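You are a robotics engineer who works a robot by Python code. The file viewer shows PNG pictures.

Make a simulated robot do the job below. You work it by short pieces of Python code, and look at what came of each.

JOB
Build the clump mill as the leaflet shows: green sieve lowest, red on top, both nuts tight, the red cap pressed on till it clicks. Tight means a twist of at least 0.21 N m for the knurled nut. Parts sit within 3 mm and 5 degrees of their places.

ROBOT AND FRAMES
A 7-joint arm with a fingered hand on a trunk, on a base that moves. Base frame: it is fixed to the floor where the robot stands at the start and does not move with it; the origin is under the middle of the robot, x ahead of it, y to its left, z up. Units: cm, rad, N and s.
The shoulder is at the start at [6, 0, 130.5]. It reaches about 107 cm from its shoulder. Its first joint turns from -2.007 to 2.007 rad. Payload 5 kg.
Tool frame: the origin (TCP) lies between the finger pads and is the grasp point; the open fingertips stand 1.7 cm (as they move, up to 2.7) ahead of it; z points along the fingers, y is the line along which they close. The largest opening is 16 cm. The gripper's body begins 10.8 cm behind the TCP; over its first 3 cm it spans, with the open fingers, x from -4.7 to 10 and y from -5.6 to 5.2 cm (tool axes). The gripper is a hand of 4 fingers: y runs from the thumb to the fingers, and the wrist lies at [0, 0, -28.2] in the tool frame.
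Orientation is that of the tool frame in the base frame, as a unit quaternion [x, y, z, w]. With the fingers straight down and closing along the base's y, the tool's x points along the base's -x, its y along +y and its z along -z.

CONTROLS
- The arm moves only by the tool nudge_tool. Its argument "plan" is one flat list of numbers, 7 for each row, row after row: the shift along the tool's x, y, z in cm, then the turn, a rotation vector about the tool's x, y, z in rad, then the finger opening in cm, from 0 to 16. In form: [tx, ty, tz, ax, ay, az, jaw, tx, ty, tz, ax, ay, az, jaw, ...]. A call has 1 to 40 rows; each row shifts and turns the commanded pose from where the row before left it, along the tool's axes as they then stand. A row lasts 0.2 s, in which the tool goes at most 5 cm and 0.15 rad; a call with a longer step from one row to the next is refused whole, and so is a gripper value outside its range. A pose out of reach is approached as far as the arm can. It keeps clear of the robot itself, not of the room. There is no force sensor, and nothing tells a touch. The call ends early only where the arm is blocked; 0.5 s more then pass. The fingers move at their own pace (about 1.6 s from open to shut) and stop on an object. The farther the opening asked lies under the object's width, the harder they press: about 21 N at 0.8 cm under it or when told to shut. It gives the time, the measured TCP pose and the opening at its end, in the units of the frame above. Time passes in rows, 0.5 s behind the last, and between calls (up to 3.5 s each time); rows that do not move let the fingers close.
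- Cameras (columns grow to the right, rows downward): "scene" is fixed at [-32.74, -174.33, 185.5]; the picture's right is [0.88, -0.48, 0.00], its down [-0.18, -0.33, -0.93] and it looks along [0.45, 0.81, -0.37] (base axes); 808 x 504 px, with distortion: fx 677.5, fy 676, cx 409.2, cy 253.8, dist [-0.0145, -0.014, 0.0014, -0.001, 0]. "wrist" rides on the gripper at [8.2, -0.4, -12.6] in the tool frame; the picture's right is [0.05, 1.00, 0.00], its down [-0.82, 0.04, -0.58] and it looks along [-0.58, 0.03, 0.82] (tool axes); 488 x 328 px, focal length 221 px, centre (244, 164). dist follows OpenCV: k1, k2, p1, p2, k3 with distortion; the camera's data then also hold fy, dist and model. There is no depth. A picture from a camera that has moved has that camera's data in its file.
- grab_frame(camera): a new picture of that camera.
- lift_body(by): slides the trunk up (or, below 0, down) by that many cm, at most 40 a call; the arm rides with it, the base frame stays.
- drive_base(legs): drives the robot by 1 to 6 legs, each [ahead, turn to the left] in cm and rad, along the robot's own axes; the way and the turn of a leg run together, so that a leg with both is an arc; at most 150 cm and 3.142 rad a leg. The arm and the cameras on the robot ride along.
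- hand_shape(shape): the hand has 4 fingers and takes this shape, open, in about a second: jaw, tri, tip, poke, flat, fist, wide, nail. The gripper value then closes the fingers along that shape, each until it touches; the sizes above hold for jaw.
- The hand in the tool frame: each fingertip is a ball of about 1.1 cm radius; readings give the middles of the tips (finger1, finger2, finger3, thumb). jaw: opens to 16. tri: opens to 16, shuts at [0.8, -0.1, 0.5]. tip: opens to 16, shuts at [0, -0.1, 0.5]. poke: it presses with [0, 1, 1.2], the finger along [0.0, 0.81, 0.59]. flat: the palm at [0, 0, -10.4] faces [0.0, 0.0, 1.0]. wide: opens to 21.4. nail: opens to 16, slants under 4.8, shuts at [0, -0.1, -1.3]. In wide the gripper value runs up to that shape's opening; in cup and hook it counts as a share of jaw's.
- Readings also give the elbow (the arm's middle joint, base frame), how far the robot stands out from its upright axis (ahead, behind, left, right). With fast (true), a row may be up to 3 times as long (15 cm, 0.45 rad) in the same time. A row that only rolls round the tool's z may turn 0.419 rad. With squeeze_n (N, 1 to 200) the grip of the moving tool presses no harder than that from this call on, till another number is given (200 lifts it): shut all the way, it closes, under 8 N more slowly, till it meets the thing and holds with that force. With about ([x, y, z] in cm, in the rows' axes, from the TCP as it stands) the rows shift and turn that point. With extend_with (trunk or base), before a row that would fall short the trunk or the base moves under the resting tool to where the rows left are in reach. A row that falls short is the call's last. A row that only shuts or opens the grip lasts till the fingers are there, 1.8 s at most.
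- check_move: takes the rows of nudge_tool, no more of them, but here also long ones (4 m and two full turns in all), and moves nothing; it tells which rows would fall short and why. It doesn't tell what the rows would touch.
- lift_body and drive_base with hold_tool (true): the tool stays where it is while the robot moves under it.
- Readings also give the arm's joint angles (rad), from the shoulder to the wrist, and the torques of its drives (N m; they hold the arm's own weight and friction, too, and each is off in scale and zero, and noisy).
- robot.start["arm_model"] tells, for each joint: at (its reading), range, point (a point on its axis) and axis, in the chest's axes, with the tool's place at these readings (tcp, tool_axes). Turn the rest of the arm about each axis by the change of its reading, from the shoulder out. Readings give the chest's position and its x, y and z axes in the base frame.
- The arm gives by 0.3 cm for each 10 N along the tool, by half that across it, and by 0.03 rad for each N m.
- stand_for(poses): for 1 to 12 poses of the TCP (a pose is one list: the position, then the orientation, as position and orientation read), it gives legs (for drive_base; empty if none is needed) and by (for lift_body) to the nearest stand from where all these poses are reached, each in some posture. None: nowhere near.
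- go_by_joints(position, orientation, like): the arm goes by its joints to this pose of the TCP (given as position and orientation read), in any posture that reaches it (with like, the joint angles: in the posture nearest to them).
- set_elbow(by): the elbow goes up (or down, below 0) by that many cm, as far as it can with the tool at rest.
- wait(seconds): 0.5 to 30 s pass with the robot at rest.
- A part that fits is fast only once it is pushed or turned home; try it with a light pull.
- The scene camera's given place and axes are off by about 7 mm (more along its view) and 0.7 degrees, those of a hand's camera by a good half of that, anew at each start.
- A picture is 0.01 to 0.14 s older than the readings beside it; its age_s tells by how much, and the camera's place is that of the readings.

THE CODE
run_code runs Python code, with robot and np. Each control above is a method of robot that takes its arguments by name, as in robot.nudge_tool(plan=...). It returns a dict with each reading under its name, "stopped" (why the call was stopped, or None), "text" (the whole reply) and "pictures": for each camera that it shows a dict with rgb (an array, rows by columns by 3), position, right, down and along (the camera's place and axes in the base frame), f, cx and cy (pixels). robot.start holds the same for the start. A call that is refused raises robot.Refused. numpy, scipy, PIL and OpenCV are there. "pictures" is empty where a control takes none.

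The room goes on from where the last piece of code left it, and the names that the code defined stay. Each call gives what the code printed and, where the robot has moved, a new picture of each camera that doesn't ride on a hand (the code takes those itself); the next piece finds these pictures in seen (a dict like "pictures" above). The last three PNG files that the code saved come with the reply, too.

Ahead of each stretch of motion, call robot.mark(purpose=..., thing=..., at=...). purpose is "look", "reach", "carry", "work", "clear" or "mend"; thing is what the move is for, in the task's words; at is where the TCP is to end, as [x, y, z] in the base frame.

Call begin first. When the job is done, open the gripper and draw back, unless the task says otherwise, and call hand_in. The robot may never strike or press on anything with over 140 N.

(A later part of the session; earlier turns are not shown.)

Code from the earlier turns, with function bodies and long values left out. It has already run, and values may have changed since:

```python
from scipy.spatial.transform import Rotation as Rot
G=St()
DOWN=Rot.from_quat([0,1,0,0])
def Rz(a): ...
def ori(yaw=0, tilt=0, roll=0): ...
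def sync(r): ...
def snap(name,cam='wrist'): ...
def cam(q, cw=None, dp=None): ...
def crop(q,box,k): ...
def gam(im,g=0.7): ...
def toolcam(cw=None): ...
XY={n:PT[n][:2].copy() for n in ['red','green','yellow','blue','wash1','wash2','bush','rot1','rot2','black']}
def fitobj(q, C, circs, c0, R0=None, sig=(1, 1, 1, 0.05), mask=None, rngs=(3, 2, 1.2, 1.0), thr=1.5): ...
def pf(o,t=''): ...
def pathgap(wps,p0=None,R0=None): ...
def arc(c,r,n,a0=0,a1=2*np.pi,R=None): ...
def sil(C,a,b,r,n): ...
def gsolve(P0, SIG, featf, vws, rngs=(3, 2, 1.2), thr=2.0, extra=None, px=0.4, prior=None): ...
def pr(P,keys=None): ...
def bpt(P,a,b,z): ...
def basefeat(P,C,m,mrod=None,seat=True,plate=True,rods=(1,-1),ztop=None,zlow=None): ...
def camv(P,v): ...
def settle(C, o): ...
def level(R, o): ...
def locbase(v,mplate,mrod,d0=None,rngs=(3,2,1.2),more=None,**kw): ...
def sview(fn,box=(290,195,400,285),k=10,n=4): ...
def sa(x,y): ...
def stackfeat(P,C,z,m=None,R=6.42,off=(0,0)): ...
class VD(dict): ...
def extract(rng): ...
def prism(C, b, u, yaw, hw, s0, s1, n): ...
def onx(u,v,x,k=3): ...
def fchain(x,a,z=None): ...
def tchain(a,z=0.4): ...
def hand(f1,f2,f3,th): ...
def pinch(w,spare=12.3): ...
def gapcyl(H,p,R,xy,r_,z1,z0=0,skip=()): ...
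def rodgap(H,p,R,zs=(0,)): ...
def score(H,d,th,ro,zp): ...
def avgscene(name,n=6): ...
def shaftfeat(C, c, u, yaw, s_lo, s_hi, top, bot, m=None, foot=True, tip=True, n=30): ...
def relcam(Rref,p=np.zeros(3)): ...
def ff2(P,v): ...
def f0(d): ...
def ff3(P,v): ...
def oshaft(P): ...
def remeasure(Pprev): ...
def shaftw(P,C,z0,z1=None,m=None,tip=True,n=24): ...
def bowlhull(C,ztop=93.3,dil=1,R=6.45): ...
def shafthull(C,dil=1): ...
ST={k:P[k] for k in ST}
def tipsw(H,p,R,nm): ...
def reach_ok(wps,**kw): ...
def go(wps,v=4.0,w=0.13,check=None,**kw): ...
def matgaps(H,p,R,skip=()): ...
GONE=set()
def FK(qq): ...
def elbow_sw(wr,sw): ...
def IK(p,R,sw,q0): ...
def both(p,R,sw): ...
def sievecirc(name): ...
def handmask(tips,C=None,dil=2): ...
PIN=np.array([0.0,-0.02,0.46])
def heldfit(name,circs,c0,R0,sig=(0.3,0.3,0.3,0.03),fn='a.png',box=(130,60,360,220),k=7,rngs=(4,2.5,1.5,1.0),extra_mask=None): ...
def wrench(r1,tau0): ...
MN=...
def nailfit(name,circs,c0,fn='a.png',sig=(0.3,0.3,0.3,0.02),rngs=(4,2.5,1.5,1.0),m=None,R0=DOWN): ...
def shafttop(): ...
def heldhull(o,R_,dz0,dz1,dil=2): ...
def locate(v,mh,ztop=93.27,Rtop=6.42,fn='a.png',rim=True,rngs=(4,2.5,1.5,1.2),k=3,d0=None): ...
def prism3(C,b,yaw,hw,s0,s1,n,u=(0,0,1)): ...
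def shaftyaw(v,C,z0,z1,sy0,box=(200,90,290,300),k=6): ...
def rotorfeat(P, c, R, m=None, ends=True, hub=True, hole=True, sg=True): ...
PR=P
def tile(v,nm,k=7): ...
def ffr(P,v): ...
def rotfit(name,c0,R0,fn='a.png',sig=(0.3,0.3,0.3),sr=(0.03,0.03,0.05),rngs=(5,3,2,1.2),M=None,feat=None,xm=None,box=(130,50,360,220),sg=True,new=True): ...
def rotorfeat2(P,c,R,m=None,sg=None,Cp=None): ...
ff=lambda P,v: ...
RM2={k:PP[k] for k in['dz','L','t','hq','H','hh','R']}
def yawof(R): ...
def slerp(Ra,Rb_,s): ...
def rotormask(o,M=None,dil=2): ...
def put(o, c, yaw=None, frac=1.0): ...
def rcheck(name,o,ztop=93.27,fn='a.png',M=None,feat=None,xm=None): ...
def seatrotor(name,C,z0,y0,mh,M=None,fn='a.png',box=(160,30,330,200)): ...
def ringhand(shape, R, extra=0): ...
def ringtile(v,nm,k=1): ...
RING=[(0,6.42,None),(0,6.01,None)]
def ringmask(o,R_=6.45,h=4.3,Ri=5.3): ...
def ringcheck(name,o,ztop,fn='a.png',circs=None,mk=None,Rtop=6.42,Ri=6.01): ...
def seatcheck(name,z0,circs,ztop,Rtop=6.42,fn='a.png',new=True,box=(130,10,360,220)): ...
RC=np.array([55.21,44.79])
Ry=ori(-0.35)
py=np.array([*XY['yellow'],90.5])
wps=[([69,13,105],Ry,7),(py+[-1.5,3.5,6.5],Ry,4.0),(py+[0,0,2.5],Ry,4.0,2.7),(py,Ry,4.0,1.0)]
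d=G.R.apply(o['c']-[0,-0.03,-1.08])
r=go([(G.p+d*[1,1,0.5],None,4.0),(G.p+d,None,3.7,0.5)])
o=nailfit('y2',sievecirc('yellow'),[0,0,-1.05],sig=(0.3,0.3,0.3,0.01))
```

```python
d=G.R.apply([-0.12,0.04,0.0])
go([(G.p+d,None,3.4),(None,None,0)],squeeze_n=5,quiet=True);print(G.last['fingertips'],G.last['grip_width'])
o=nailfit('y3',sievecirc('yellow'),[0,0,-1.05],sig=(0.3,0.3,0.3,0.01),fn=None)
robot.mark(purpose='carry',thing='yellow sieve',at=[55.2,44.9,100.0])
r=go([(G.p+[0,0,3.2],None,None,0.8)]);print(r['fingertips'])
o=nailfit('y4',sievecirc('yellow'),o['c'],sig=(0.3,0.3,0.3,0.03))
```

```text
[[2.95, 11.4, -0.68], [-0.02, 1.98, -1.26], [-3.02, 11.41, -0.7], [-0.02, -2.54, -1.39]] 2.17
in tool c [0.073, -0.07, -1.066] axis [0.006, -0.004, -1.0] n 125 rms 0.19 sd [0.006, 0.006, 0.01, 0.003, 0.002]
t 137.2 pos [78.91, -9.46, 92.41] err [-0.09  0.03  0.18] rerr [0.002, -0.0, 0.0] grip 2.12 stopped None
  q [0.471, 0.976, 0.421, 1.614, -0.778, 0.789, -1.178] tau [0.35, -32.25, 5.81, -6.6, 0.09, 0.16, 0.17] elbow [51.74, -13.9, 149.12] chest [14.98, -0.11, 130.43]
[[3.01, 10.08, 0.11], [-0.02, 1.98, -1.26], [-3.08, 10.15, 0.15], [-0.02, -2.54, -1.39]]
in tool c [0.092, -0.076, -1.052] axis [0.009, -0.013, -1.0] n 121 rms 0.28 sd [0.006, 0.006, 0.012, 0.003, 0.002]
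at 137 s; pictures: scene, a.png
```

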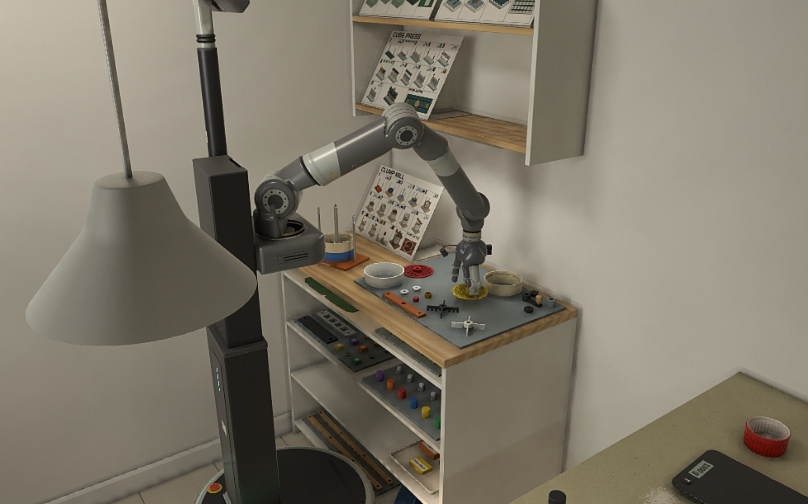

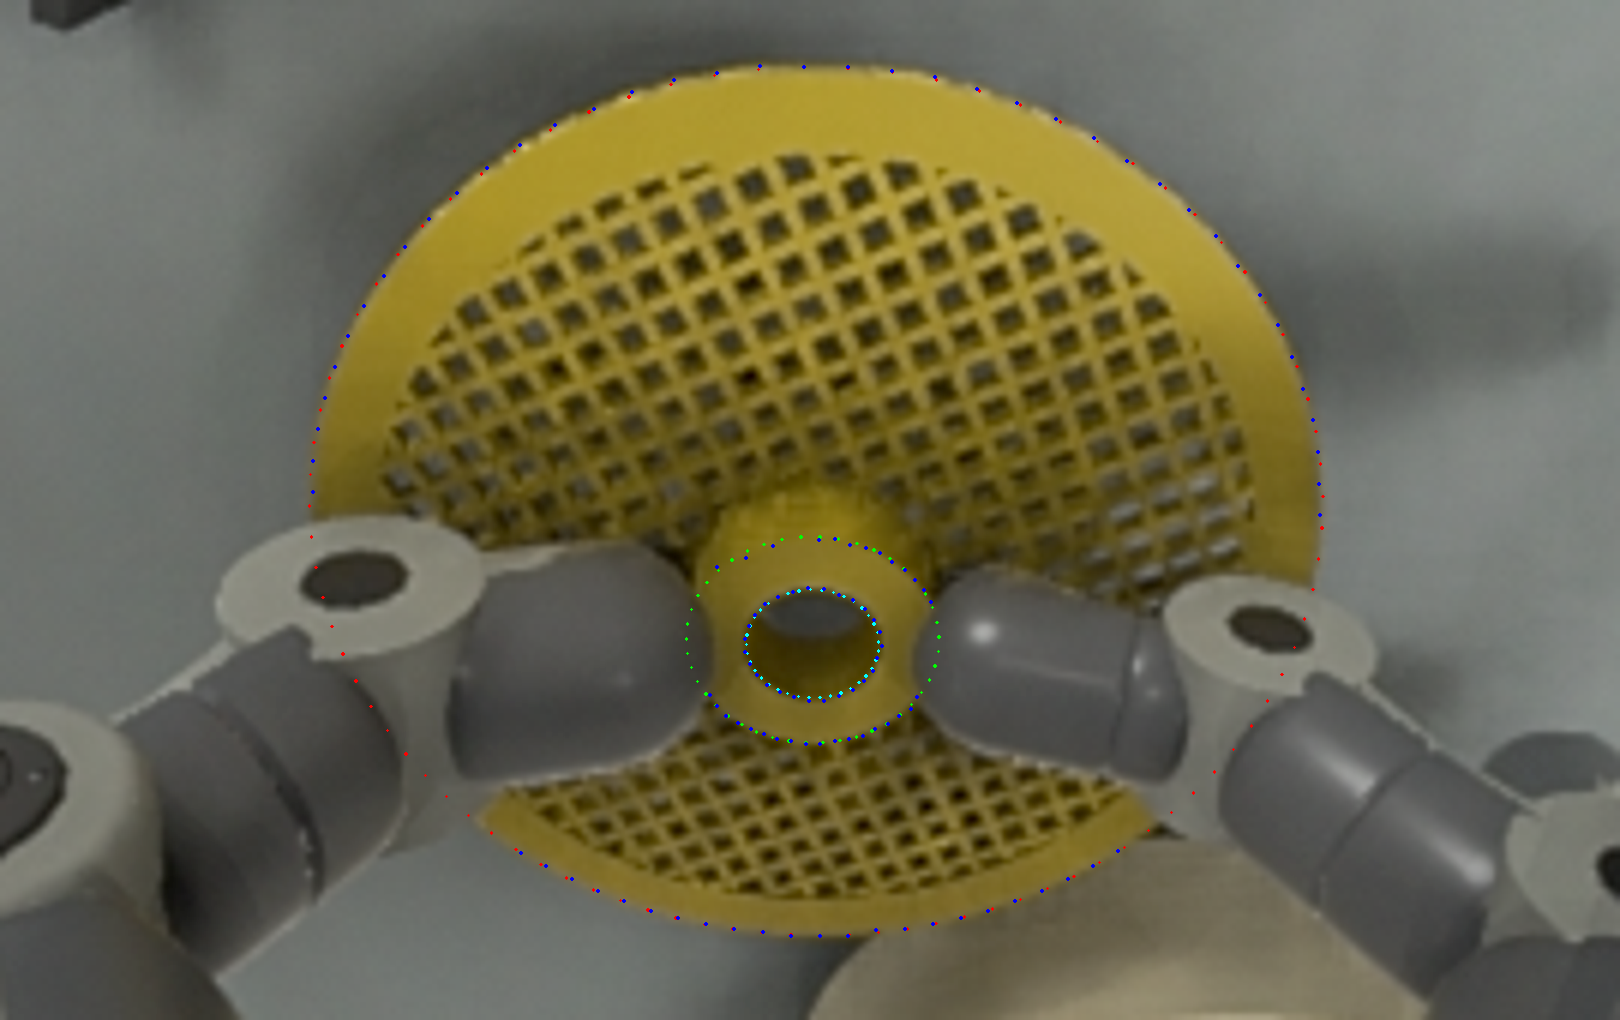

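```python
sync(G.last);GONE.add('yellow')
def oversh(o,yaw,zc,first,v=4.4,R=None):
    Rl=level(G.R,o) if R is None else R
    if R is None: Rl=Rz(yaw-yawof(Rl*DOWN.inv()))*Rl
    pt=np.array([*ST['c'],zc])-Rl.apply(o['c']);R0_=G.R;n=len(first)
    wps=[(p,slerp(R0_,Rl,s),None,vv) for p,s,vv in first]+[(pt+[0.7,-3.5,1.6],Rl,None),(pt+[0,-0.3,1.0],Rl,None,2.0),(pt,Rl,None,0.7)]
    print('shelf',pathgap(wps)[0].min())
    return go(wps,v=v)
r=oversh(o,-0.6,112.45,[([78,-8,95.8],0,2.2),([73,3,102.5],0.3,4.4),([62,26,112],0.85,4.4)]);print(r['fingertips'])
def sievecheck(name,o,ztop,fn='a.png',col='yellow'):
    o=nailfit(name,sievecirc(col),o['c'],R0=o['R'],sig=(0.15,0.15,0.2,0.02),fn=None,m=MN|shafthull(cam(snap(name)),1) if G.p[2]<108.5 else MN)
    mh=handmask(G.pics[name]['tips'])|heldhull(o,5.9,-1.0,-1.5)
    L=locate(name,mh,ztop=ztop,fn=fn)
    print('hub',(G.p+G.R.apply(o['c'])).round(3).tolist(),'hole foot',(G.p+G.R.apply(o['c']-1.46*o['axis'])).round(3).tolist(),'axis',G.R.apply(o['axis']).round(3).tolist(),'tcp',G.p);return o,L
o,L=sievecheck('y5',o,96.9)
```

```text
shelf 10.2
t 141.9 pos [55.34, 44.81, 111.29] err [ 0.02 -0.   -0.11] rerr [-0.002, -0.002, -0.003] grip 2.11 stopped None
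  q [-0.447, 0.642, 0.62, 1.695, -0.735, 1.126, -0.042] tau [0.69, -27.09, 5.52, -9.19, -0.19, -0.05, 0.21] elbow [43.01, 13.32, 159.56] chest [14.95, -0.09, 130.43]
[[3.01, 10.08, 0.11], [-0.02, 1.98, -1.26], [-3.08, 10.15, 0.15], [-0.02, -2.54, -1.39]]
in tool c [0.055, -0.06, -1.035] axis [0.011, -0.01, -1.0] n 111 rms 0.31 sd [0.007, 0.006, 0.012, 0.003, 0.002]
loc n 82 rms 0.28 d [-0.088, -0.029, -0.166, -0.001, -0.001, 0.002] sd [0.018, 0.016, 0.053, 0.001, 0.001, 0.002]
hub [55.238, 44.712, 112.281] hole foot [55.241, 44.703, 110.821] axis [-0.002, 0.006, 1.0] tcp [ 55.3   44.72 111.24]
at 142 s; pictures: scene, a.png
```

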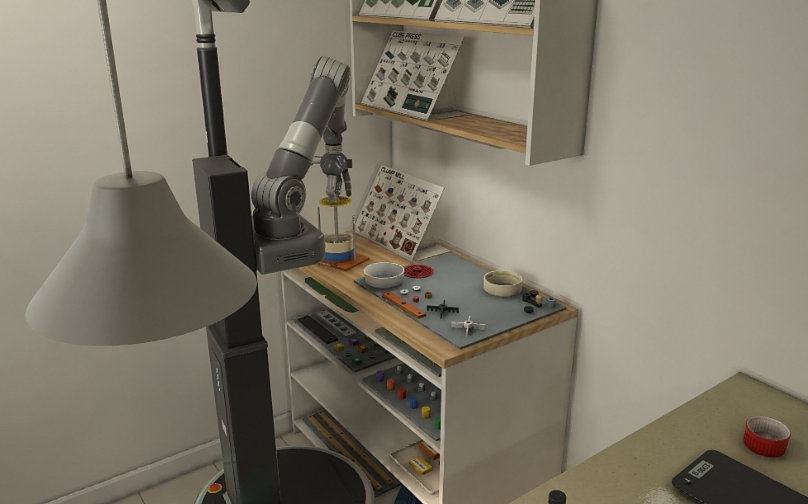

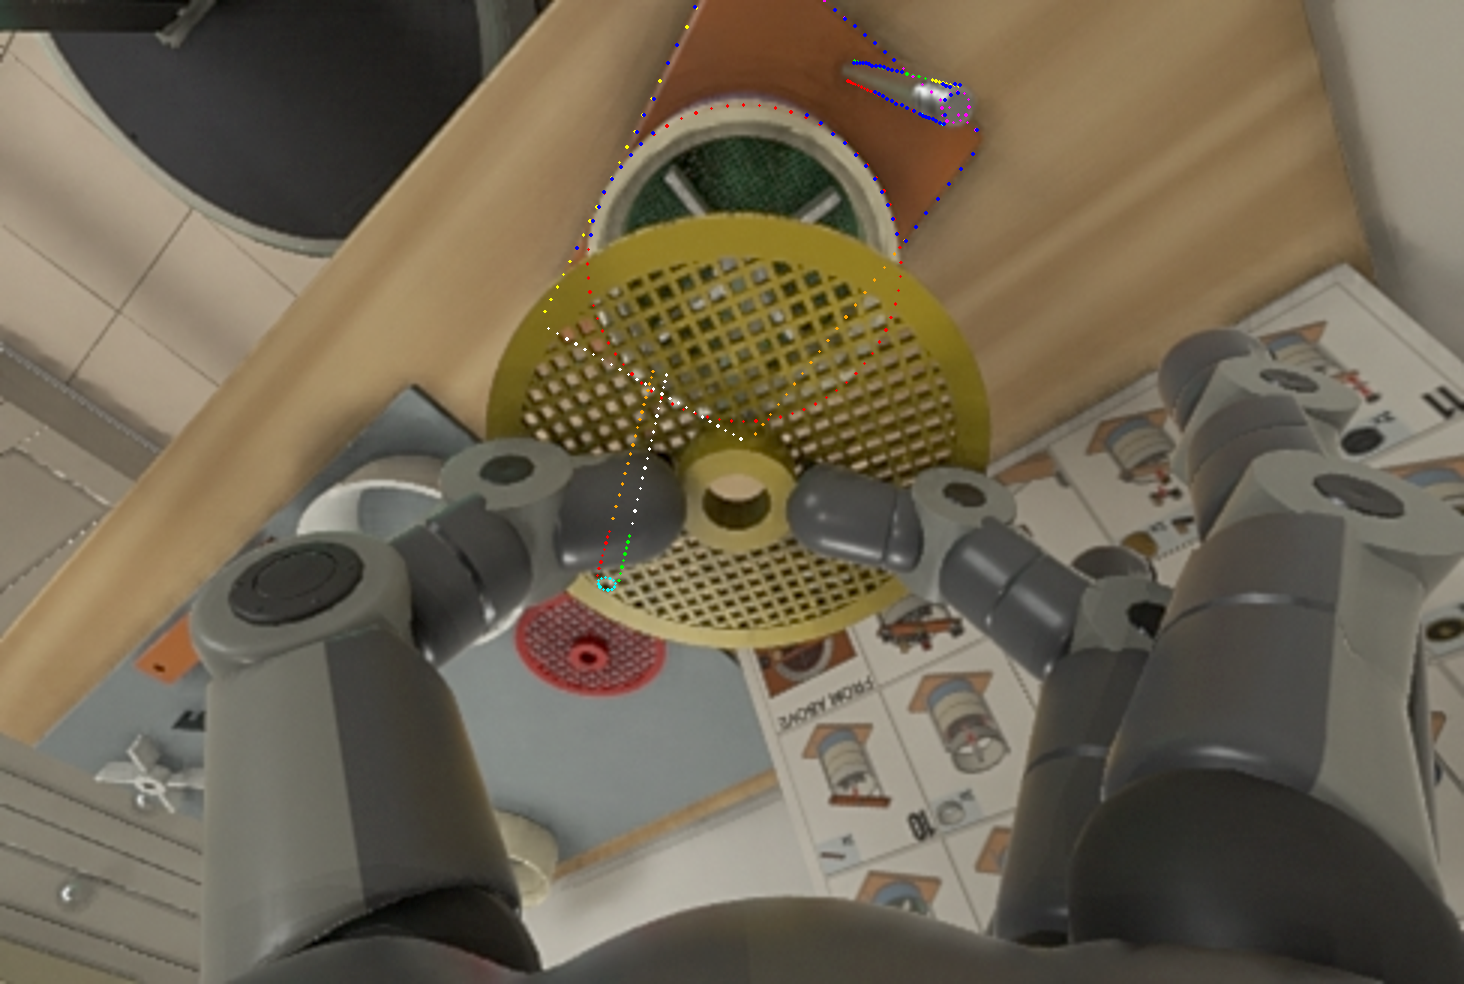

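```python
p1,R1=put(o,[55.22,44.81,110.6],frac=0.7)
r=go([(p1+[0,0,1.0],R1,None),(p1,R1,None,0.5)])
o,L=sievecheck('y6',o,96.9,fn=None)
gam(crop(G.pics['y6'],(205,120,285,200),12),0.8).save('a.png')
```

```text
t 142.8 pos [55.27, 44.81, 109.53] err [-0.02 -0.01 -0.03] rerr [-0.003, -0.001, -0.005] grip 2.11 stopped None
  q [-0.457, 0.665, 0.607, 1.703, -0.74, 1.089, -0.016] tau [1.28, -28.59, 6.11, -9.32, 0.05, 0.1, 0.08] elbow [43.48, 14.01, 158.88] chest [14.97, -0.06, 130.44]
in tool c [0.061, -0.064, -1.039] axis [0.013, -0.011, -1.0] n 118 rms 0.3 sd [0.007, 0.006, 0.012, 0.003, 0.002]
loc n 85 rms 0.23 d [-0.075, -0.054, -0.039, 0.001, -0.0, 0.001] sd [0.014, 0.012, 0.025, 0.001, 0.001, 0.001]
hub [55.163, 44.732, 110.475] hole foot [55.168, 44.724, 109.015] axis [-0.003, 0.006, 1.0] tcp [ 55.24  44.74 109.43]
at 143 s; pictures: scene, a.png
```

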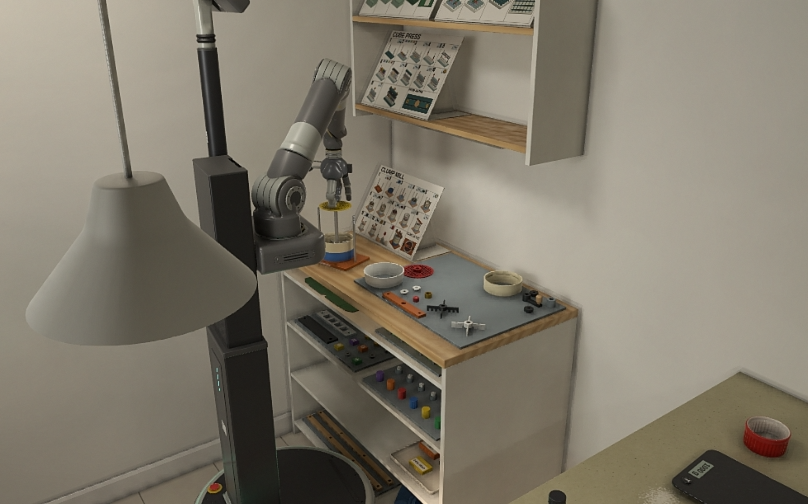

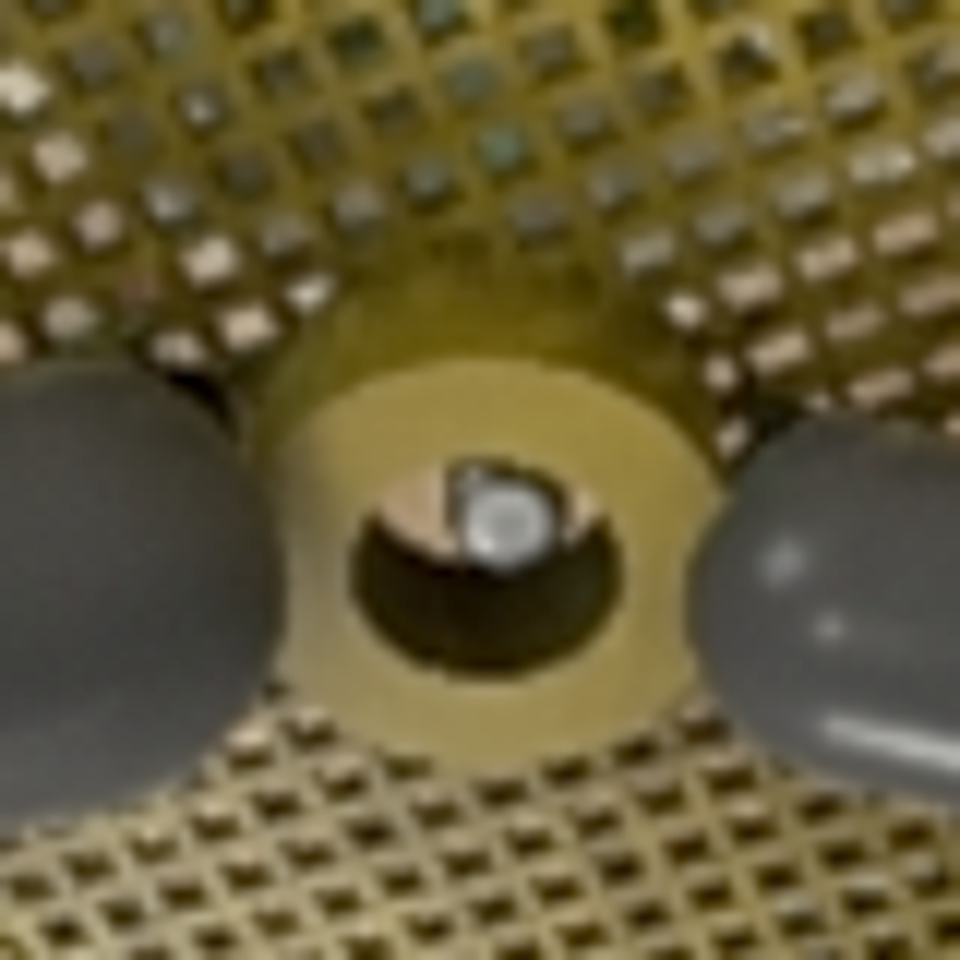

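```python
p1=G.p+[0.06,0.095,0]
r=go([(p1,None,None),(p1-[0,0,1.4],None,None,0.4)])
o,L=sievecheck('y7',o,96.9,fn=None)
gam(crop(G.pics['y7'],(205,120,285,200),12),0.8).save('a.png')
```

```text
t 144.1 pos [55.29, 45.04, 108.13] err [-0.01  0.2   0.1 ] rerr [0.001, -0.0, -0.002] grip 2.11 stopped None
  q [-0.469, 0.691, 0.595, 1.702, -0.747, 1.065, 0.003] tau [-0.04, -27.86, 5.65, -8.62, -0.1, -0.02, 0.12] elbow [43.92, 14.68, 158.27] chest [14.96, -0.05, 130.44]
in tool c [0.067, -0.071, -1.018] axis [0.017, -0.014, -1.0] n 79 rms 0.33 sd [0.007, 0.008, 0.017, 0.004, 0.003]
loc n 98 rms 0.34 d [-0.038, -0.162, -0.086, -0.0, -0.001, 0.0] sd [0.009, 0.008, 0.018, 0.001, 0.001, 0.001]
hub [55.18, 45.01, 109.116] hole foot [55.194, 45.002, 107.656] axis [-0.01, 0.005, 1.0] tcp [ 55.26  45.02 108.1 ]
at 144 s; pictures: scene, a.png
```

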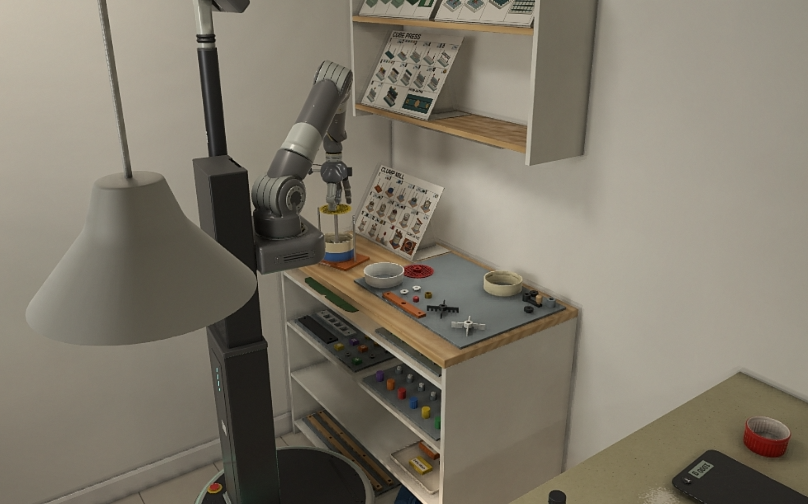

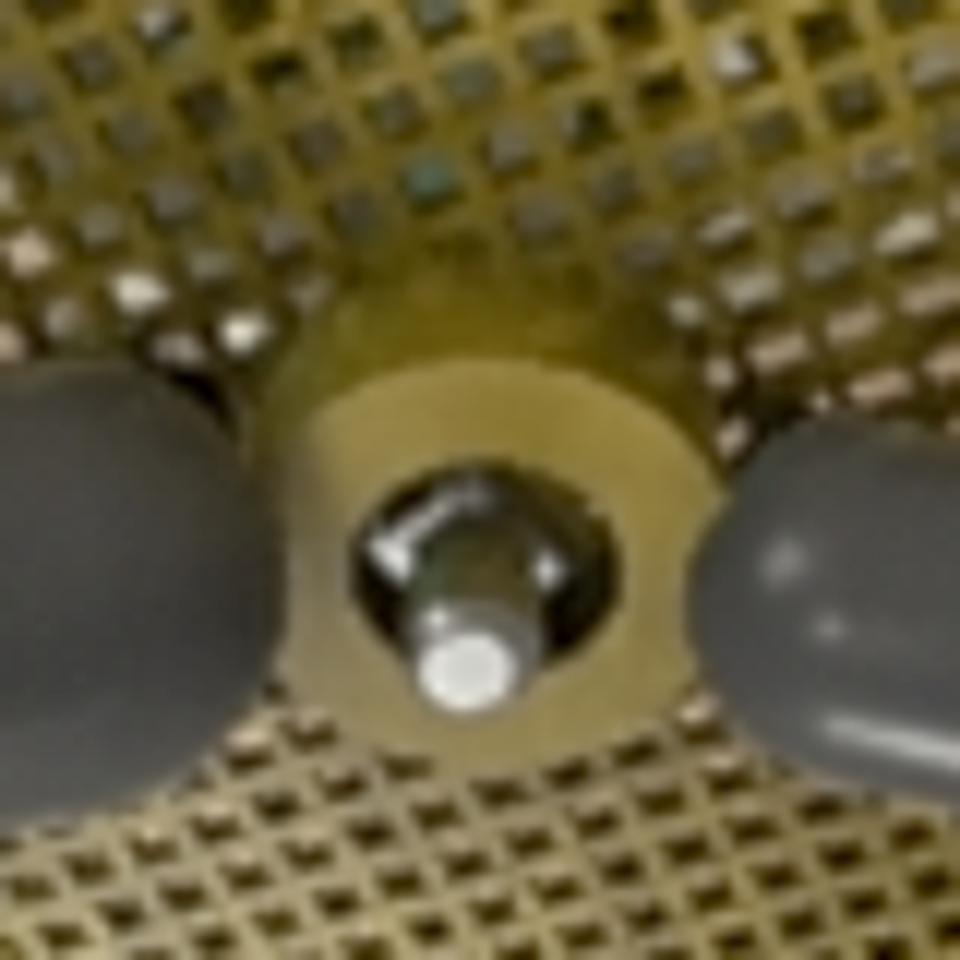

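```python
p1,R1=put(o,[55.21,44.87,101.05],frac=0.6)
r=go([(p1+[0,0,5.8],R1,None,1.3),(p1+[0,0,1.1],R1,None,1.6),(p1,R1,None,0.55)])
o,L=sievecheck('y8',o,96.9)
```

```text
t 145.9 pos [55.37, 44.71, 100.03] err [ 0.08 -0.18 -0.  ] rerr [-0.0, 0.004, -0.001] grip 2.11 stopped None
  q [-0.508, 0.82, 0.531, 1.714, -0.773, 0.902, 0.096] tau [0.48, -29.54, 5.61, -7.8, -0.04, -0.06, 0.04] elbow [46.56, 17.13, 154.21] chest [14.97, -0.05, 130.44]
in tool c [0.081, -0.071, -1.016] axis [0.015, -0.013, -1.0] n 73 rms 0.32 sd [0.007, 0.008, 0.018, 0.003, 0.003]
loc n 98 rms 0.2 d [-0.142, -0.057, -0.085, -0.0, 0.0, -0.001] sd [0.004, 0.006, 0.022, 0.001, 0.001, 0.001]
hub [55.199, 44.825, 101.023] hole foot [55.197, 44.823, 99.563] axis [0.001, 0.001, 1.0] tcp [ 55.28  44.83 100.  ]
at 146 s; pictures: scene, a.png
```

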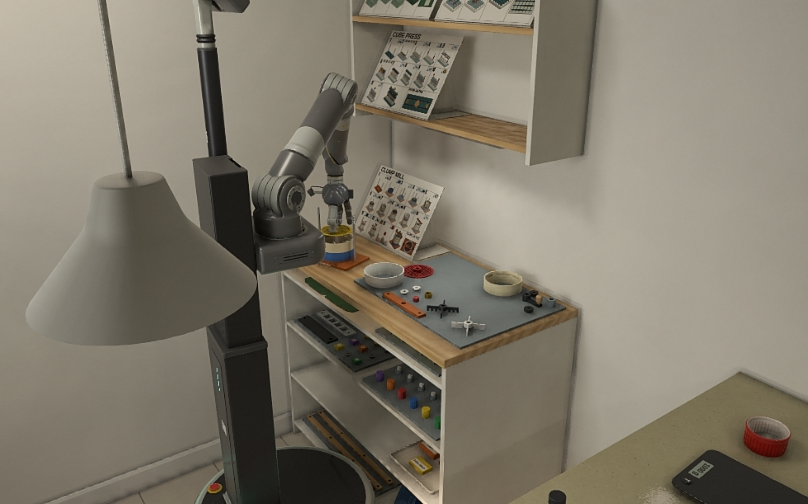

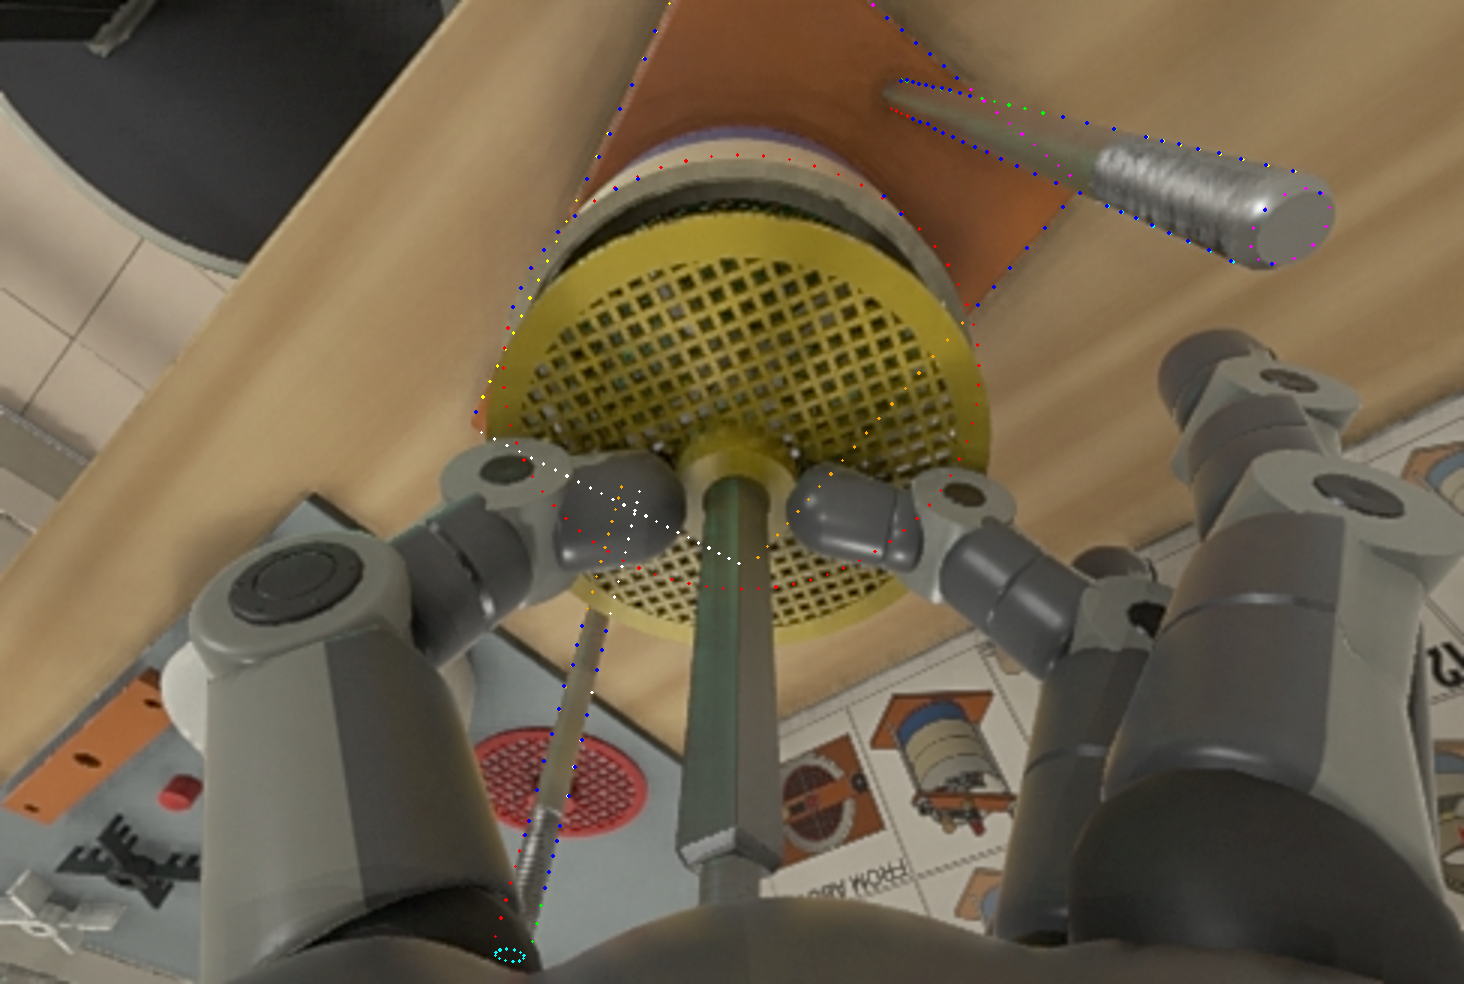

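```python
robot.mark(purpose='clear',thing='yellow sieve',at=[57,41,113])
r=go([(None,None,4.4)])
b,L=seatcheck('y9',97.3,sievecirc('yellow'),96.93)
q=G.pics['y9'];b2=fitobj(q,L['C'],RING,[*RC,96.93],mask=handmask(q['tips'])|shafthull(L['C'],2),sig=(0.2,0.2,0.3,0.02),rngs=(2,1.5,1));pf(b2,'ring')
```

```text
t 147.4 pos [55.39, 44.68, 100.08] err [ 0.11 -0.15  0.08] rerr [-0.0, 0.001, 0.001] grip 4.64 stopped None
  q [-0.506, 0.819, 0.531, 1.716, -0.773, 0.902, 0.096] tau [0.86, -29.25, 5.83, -7.39, -0.15, 0.07, -0.09] elbow [46.62, 16.82, 154.25] chest [14.96, -0.07, 130.44]
loc n 97 rms 0.22 d [-0.137, -0.06, -0.075, -0.0, 0.0, -0.001] sd [0.005, 0.007, 0.025, 0.001, 0.001, 0.001]
seated c [55.181, 44.793, 97.269] axis [-0.001, 0.004, 1.0] n 73 rms 0.43 sd [0.01, 0.009, 0.03, 0.005, 0.005]
ring c [55.203, 44.771, 96.933] axis [0.009, -0.005, 1.0] n 110 rms 0.28 sd [0.006, 0.007, 0.015, 0.004, 0.003]
at 147 s; pictures: scene, a.png
```

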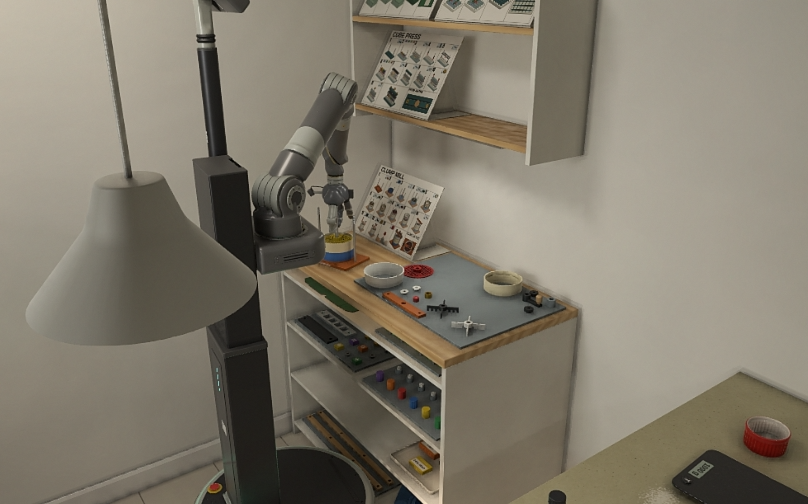

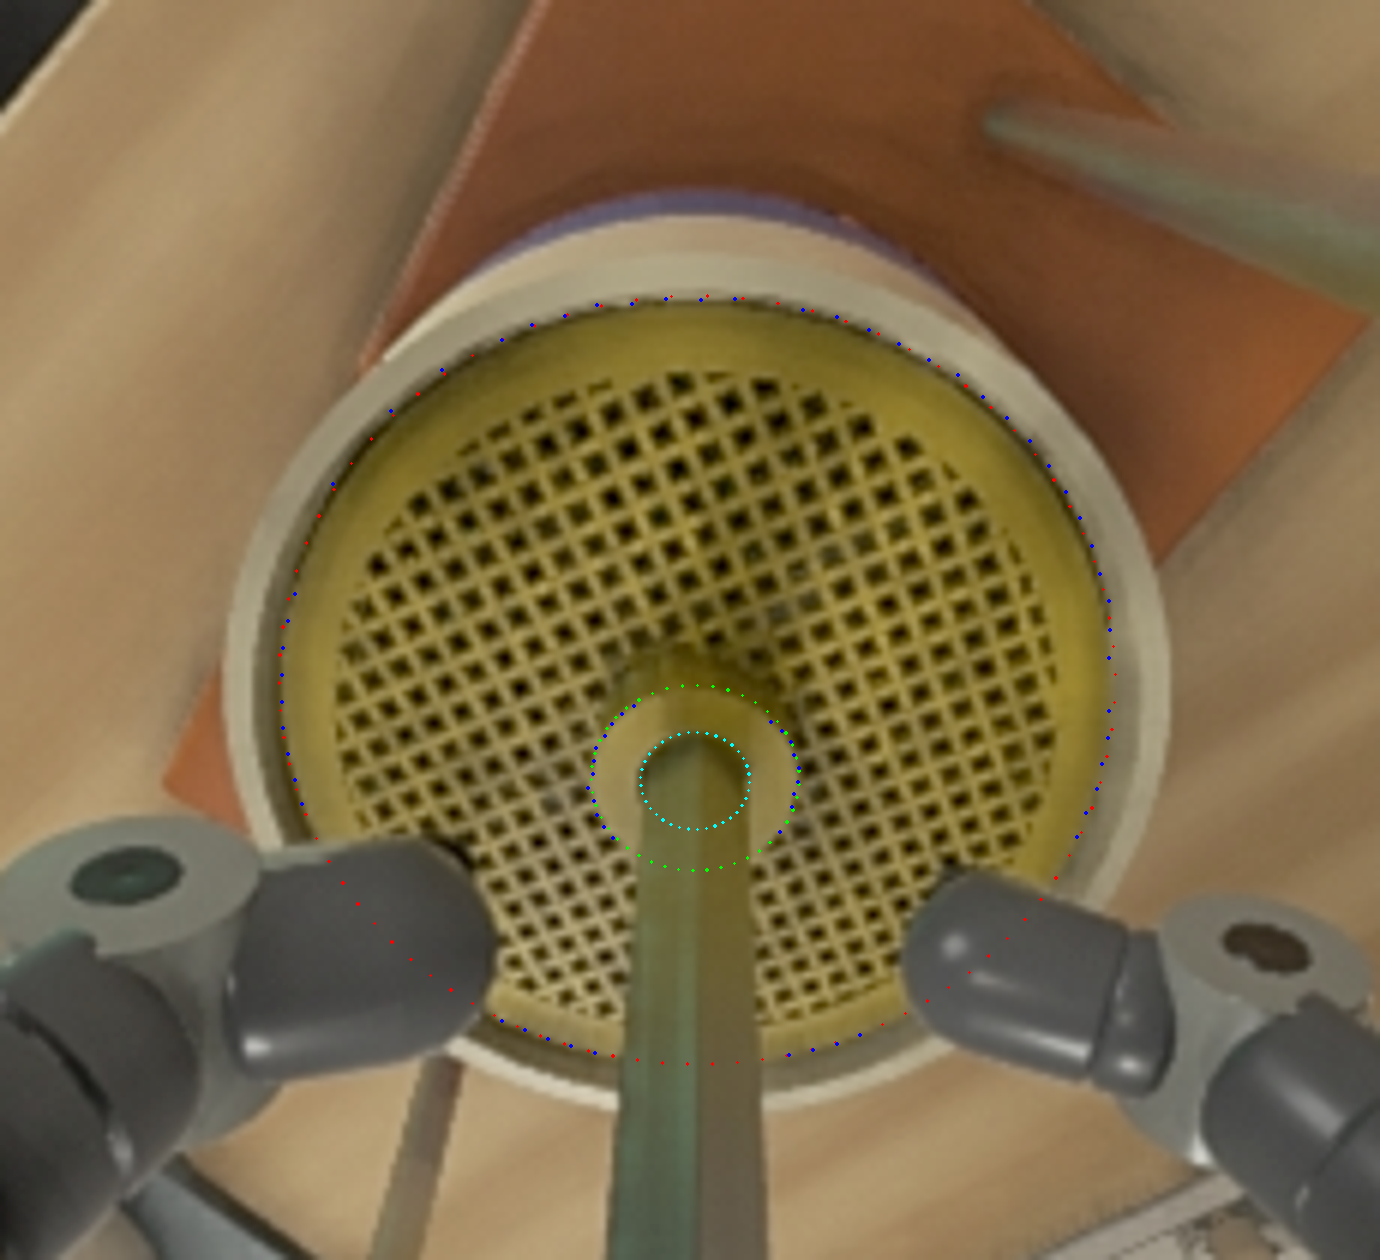

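```python
Ps,im=shaftyaw('y9',L['C'],98.5,108.3,ST['sy'],box=(205,120,285,300),k=6)
ST['sy']=Ps['sy']
go([([55.25,44.83,109.5],None,None,3.5),([55.5,44.4,112.3],None,None,3.3),([57,40,113.0],None,None)],quiet=True)
robot.mark(purpose='reach',thing='grey rotor',at=[*PR['c1'],90.9])
r=robot.hand_shape(shape='tip');G.last=r;G.jaw=16
Rg=ori(PR['y1']-3*np.pi/4,0,0.04);hub=np.array([*PR['c1'],90.88]);pg=hub-[0,0,0.42]-Rg.apply(PIN)
print(matgaps(pinch(4.2,10),pg,Rg,skip=('rot1',)))
wps=[([63,5,105],slerp(G.R,Rg,0.7),8),(pg+[-0.7,4,7.5],Rg,4.2),(pg+[0,0,3.5],Rg,4.2,2.9),(pg+[0,0,1.1],Rg,4.2,1.2)]
r=go(wps,v=4.6);print(r['fingertips'])
o=rotfit('r1a',G.R.inv().apply(hub-np.array(r['position'])),G.R.inv()*Rz(PR['y1']),M=RM2,feat=rotorfeat2,sr=(0.01,0.01,0.03),rngs=(3,2,1.2,1))
print(np.array(r['position'])+G.R.apply(o['c']))
```

```text
n 68 rms 0.36 {'c': [55.203, 44.789], 'sy': 1.709, 'hw': 0.493, 'lean': [0.001, 0.002]}
{'c': array([0.07, 0.04]), 'sy': 0.008391672941537715, 'hw': 0.0052296064080954, 'lean': array([0., 0.])}
{'mat': (0.6, 'th')}
t 155.3 pos [68.01, -25.68, 91.91] err [ 0.25 -0.05 -0.11] rerr [0.003, 0.003, 0.003] grip 4.18 stopped None
  q [0.709, 0.86, 0.237, 1.822, -0.476, 0.545, -0.52] tau [1.01, -30.06, 2.35, -6.17, 0.08, -0.15, 0.14] elbow [45.61, -19.67, 152.69] chest [14.95, -0.1, 130.44]
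[[2.97, 12.51, -1.47], [0.0, 3.11, 0.63], [-3.02, 12.44, -1.38], [-0.01, -3.38, 0.39]]
n 151 rms 0.18 c [0.049, -0.219, 0.897] axis [0.005, 0.036, -0.999] r [-0.006, 0.0, -0.003] sd [0.018, 0.005, 0.031] [0.004, 0.004, 0.002]
[ 67.82 -25.66  91.  ]
at 155 s; pictures: scene, a.png
```

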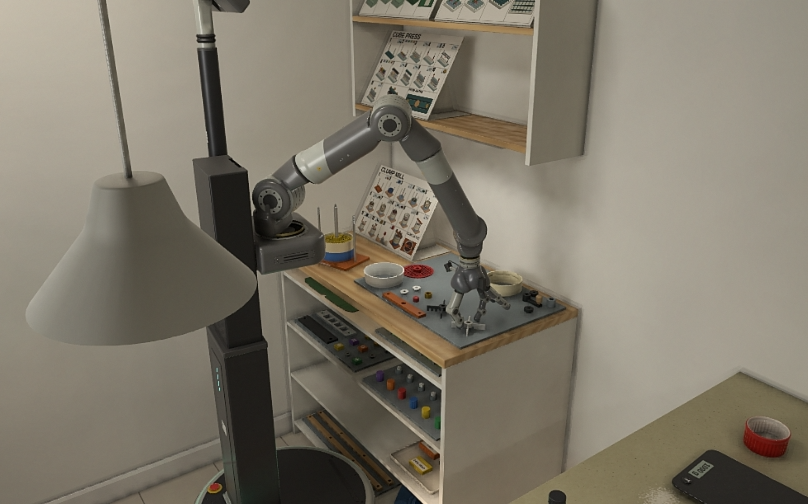

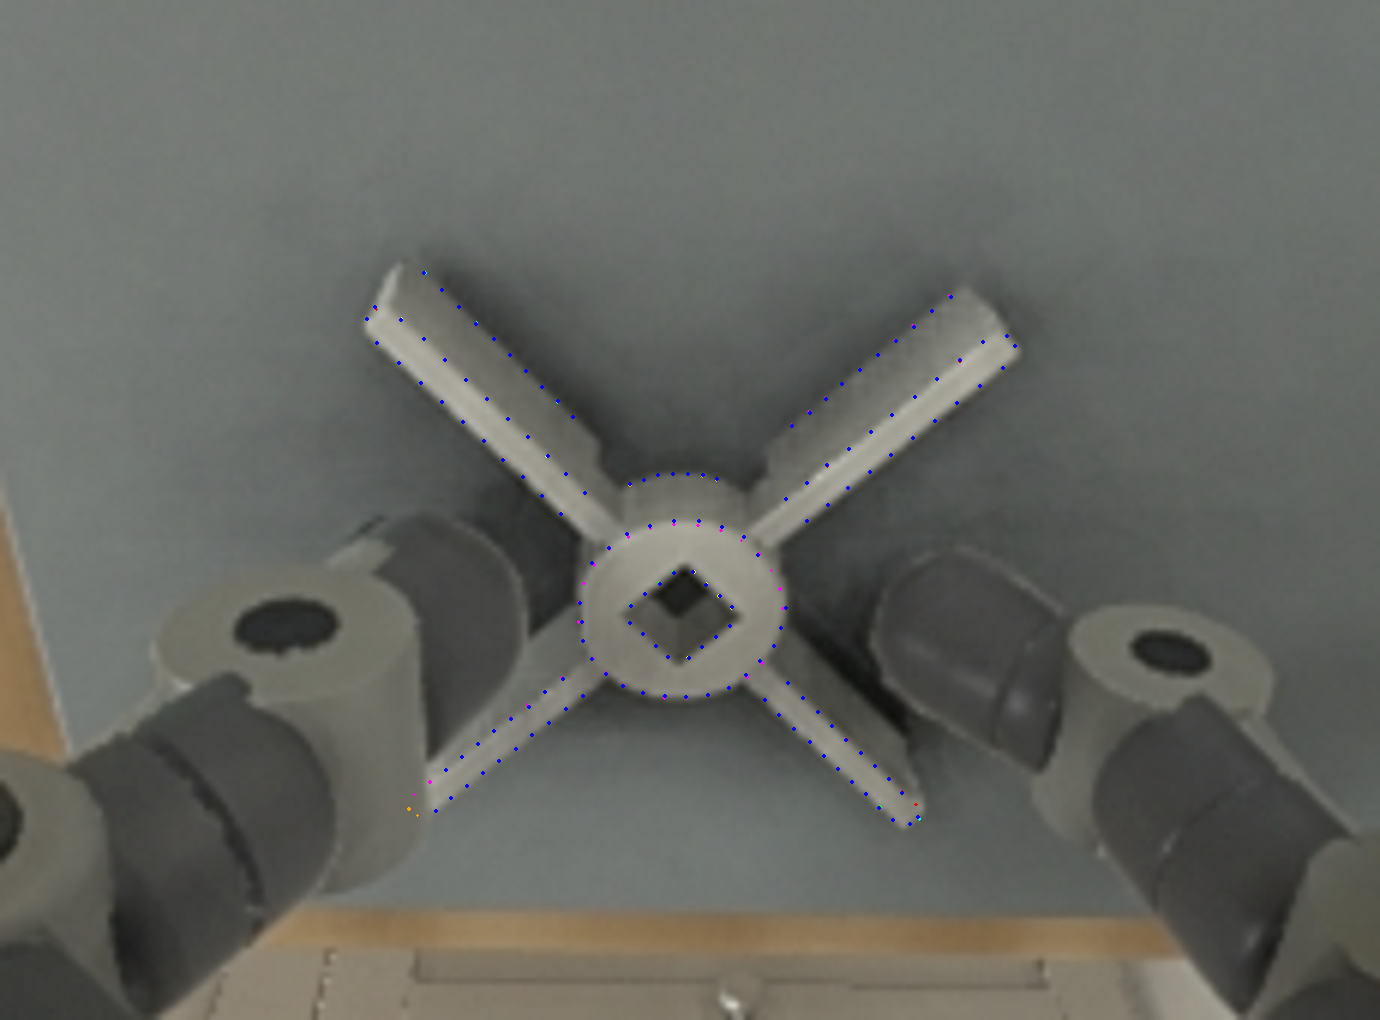

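```python
sync(G.last)
d=G.R.apply(o['c']-[0.0,-0.1,0.03])
go([(G.p+d,None,3.6,0.5),(None,None,0)],squeeze_n=6);print(G.last['fingertips'])
o=rotfit('r1b',[0,-0.1,0],o['R'],M=RM2,feat=rotorfeat2,rngs=(3,2,1.2,1),fn=None)
assert abs(o['c'][0])<0.3 and o['c'][2]<0.25
robot.mark(purpose='carry',thing='grey rotor',at=[55.2,44.9,100.0])
r=go([(G.p+[0,0,2.6],None,None,0.9)]);print(r['fingertips'])
o=rotfit('r1c',o['c'],o['R'],M=RM2,feat=rotorfeat2,rngs=(3,2,1.2,1));print(G.R.apply(o['axis']))
```

```text
t 157.3 pos [67.98, -25.62, 91.03] err [ 0.06  0.02 -0.01] rerr [0.006, 0.0, 0.0] grip 2.06 stopped None
  q [0.705, 0.874, 0.23, 1.824, -0.476, 0.525, -0.511] tau [0.8, -29.89, 3.4, -5.71, -0.02, -0.02, 0.21] elbow [45.92, -20.15, 152.36] chest [14.96, -0.11, 130.44]
[[3.0, 11.36, -0.6], [0.03, 2.01, 0.63], [-3.0, 11.3, -0.62], [-0.03, -2.5, 0.35]]
n 130 rms 0.18 c [-0.064, -0.063, 0.057] axis [0.007, 0.027, -1.0] r [-0.008, -0.005, -0.007] sd [0.02, 0.005, 0.031] [0.005, 0.005, 0.003]
t 158.4 pos [67.79, -25.58, 93.61] err [-0.13  0.06 -0.03] rerr [0.004, 0.002, -0.001] grip 2.06 stopped None
  q [0.73, 0.819, 0.26, 1.845, -0.49, 0.574, -0.524] tau [0.78, -29.86, 3.11, -5.81, -0.05, 0.02, 0.03] elbow [44.52, -19.57, 154.05] chest [14.88, 0.0, 130.15]
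[[2.99, 9.83, 0.29], [0.03, 2.01, 0.63], [-2.96, 9.51, 0.39], [-0.03, -2.5, 0.35]]
n 128 rms 0.2 c [-0.065, -0.068, 0.065] axis [0.009, 0.024, -1.0] r [-0.003, 0.0, 0.001] sd [0.021, 0.006, 0.033] [0.005, 0.005, 0.003]
[-0.01  0.    1.  ]
at 158 s; pictures: scene, a.png
```

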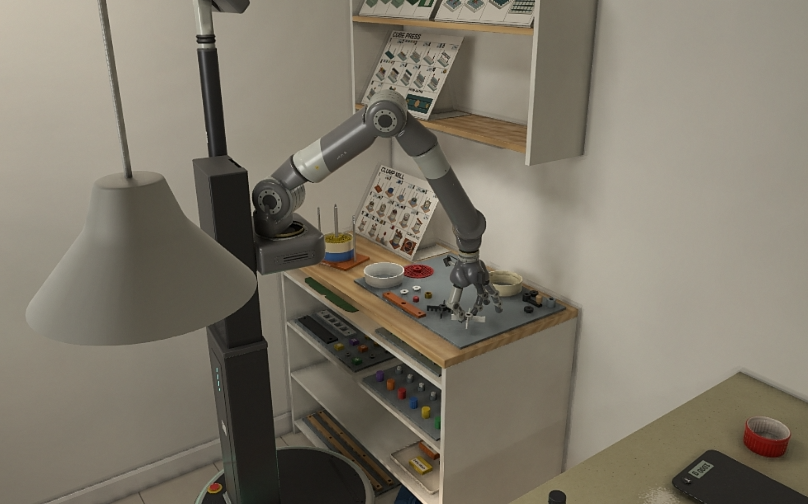

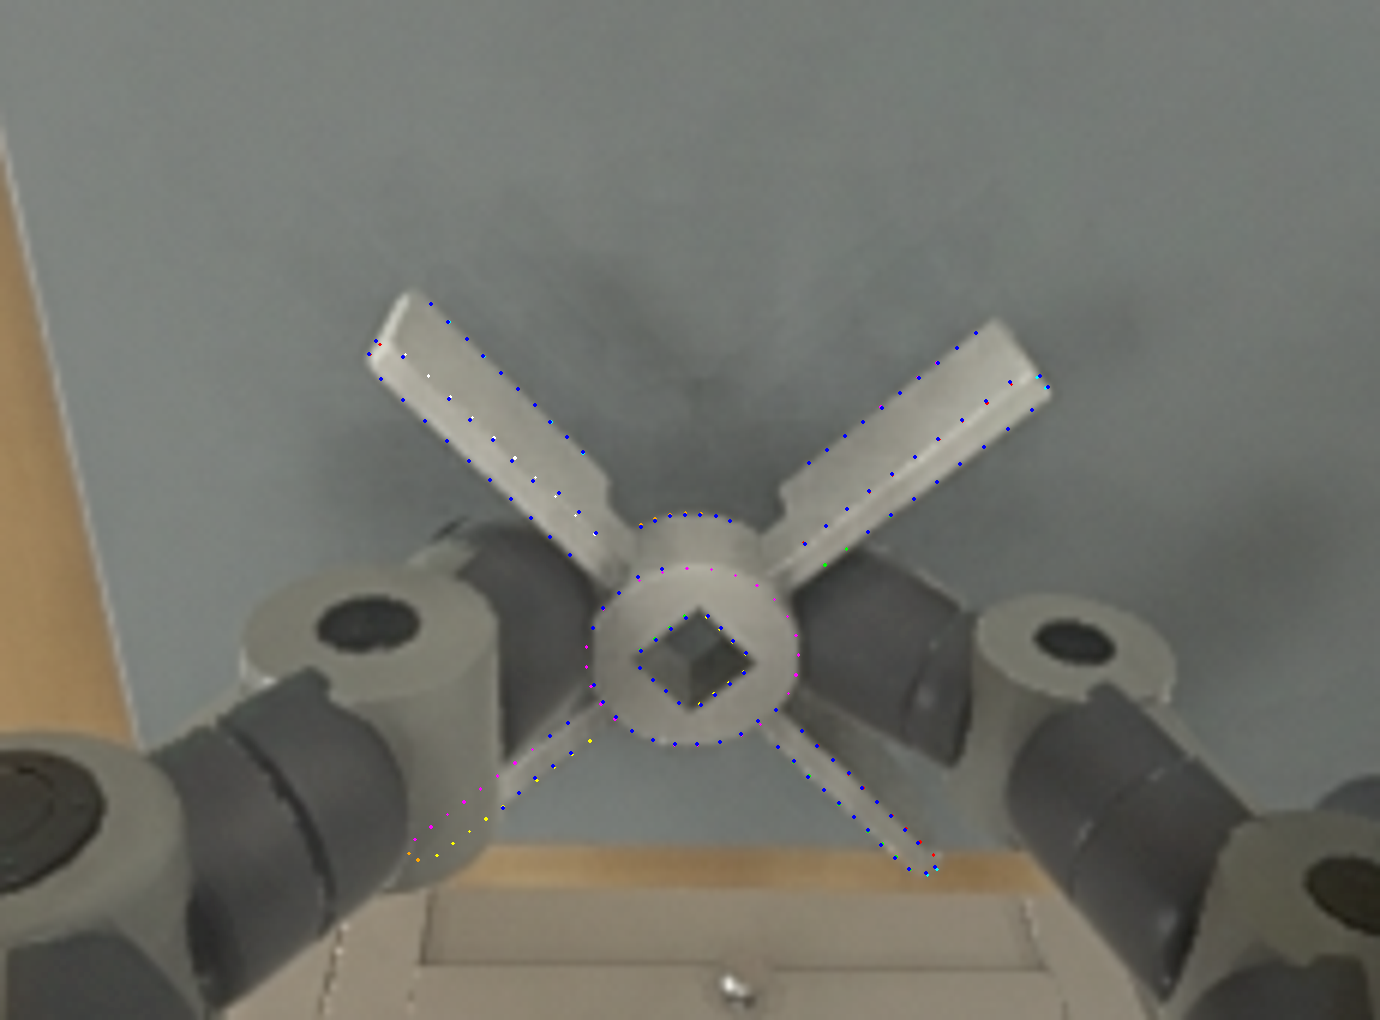

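```python
sync(G.last);GONE.add('rot1');ST['c']=np.array([55.21,44.81])
Rl=Rz(ST['sy'])*o['R'].inv();print(yawof(Rl*DOWN.inv()))
r=oversh(o,None,112.2,[([67.5,-24,97],0.03,2.2),([66,-10,103.5],0.3,4.4),([60,25,112.7],0.85,4.4)],R=Rl);print(r['fingertips'])
o,L=rcheck('r1d',o,ztop=96.93)
Ps,im=shaftyaw('r1d',L['C'],98.5,107.3,ST['sy'])
```

```text
-0.6384685920101558
shelf 15.6
t 163.4 pos [54.98, 45.04, 112.02] err [-0.22  0.14 -0.25] rerr [-0.0, -0.001, -0.001] grip 2.06 stopped None
  q [-0.426, 0.614, 0.646, 1.728, -0.733, 1.08, 0.028] tau [0.63, -26.31, 6.39, -9.03, -0.08, -0.2, 0.21] elbow [42.73, 12.5, 160.21] chest [14.82, -0.01, 130.39]
[[2.99, 10.98, -0.4], [0.03, 2.01, 0.63], [-3.06, 10.98, -0.38], [0.0, -2.44, 0.43]]
n 85 rms 0.37 c [-0.283, -0.093, 0.12] axis [0.057, -0.055, -0.997] r [-0.09, -0.021, 0.049] sd [0.028, 0.009, 0.042] [0.009, 0.007, 0.004]
loc n 111 rms 0.28 d [0.107, -0.101, -0.063, -0.001, 0.001, 0.0] sd [0.019, 0.015, 0.039, 0.001, 0.001, 0.001]
hub [ 55.17  44.8  111.75] axis [-0.09 -0.03  1.  ] yaw 1.759546872942253 0.13848469287354215
n 61 rms 0.25 {'c': [55.228, 44.837], 'sy': 1.747, 'hw': 0.488, 'lean': [0.001, 0.001]}
{'c': array([0.07, 0.04]), 'sy': 0.015379402220071666, 'hw': 0.006532145274717971, 'lean': array([0., 0.])}
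at 163 s; pictures: scene, a.png
```

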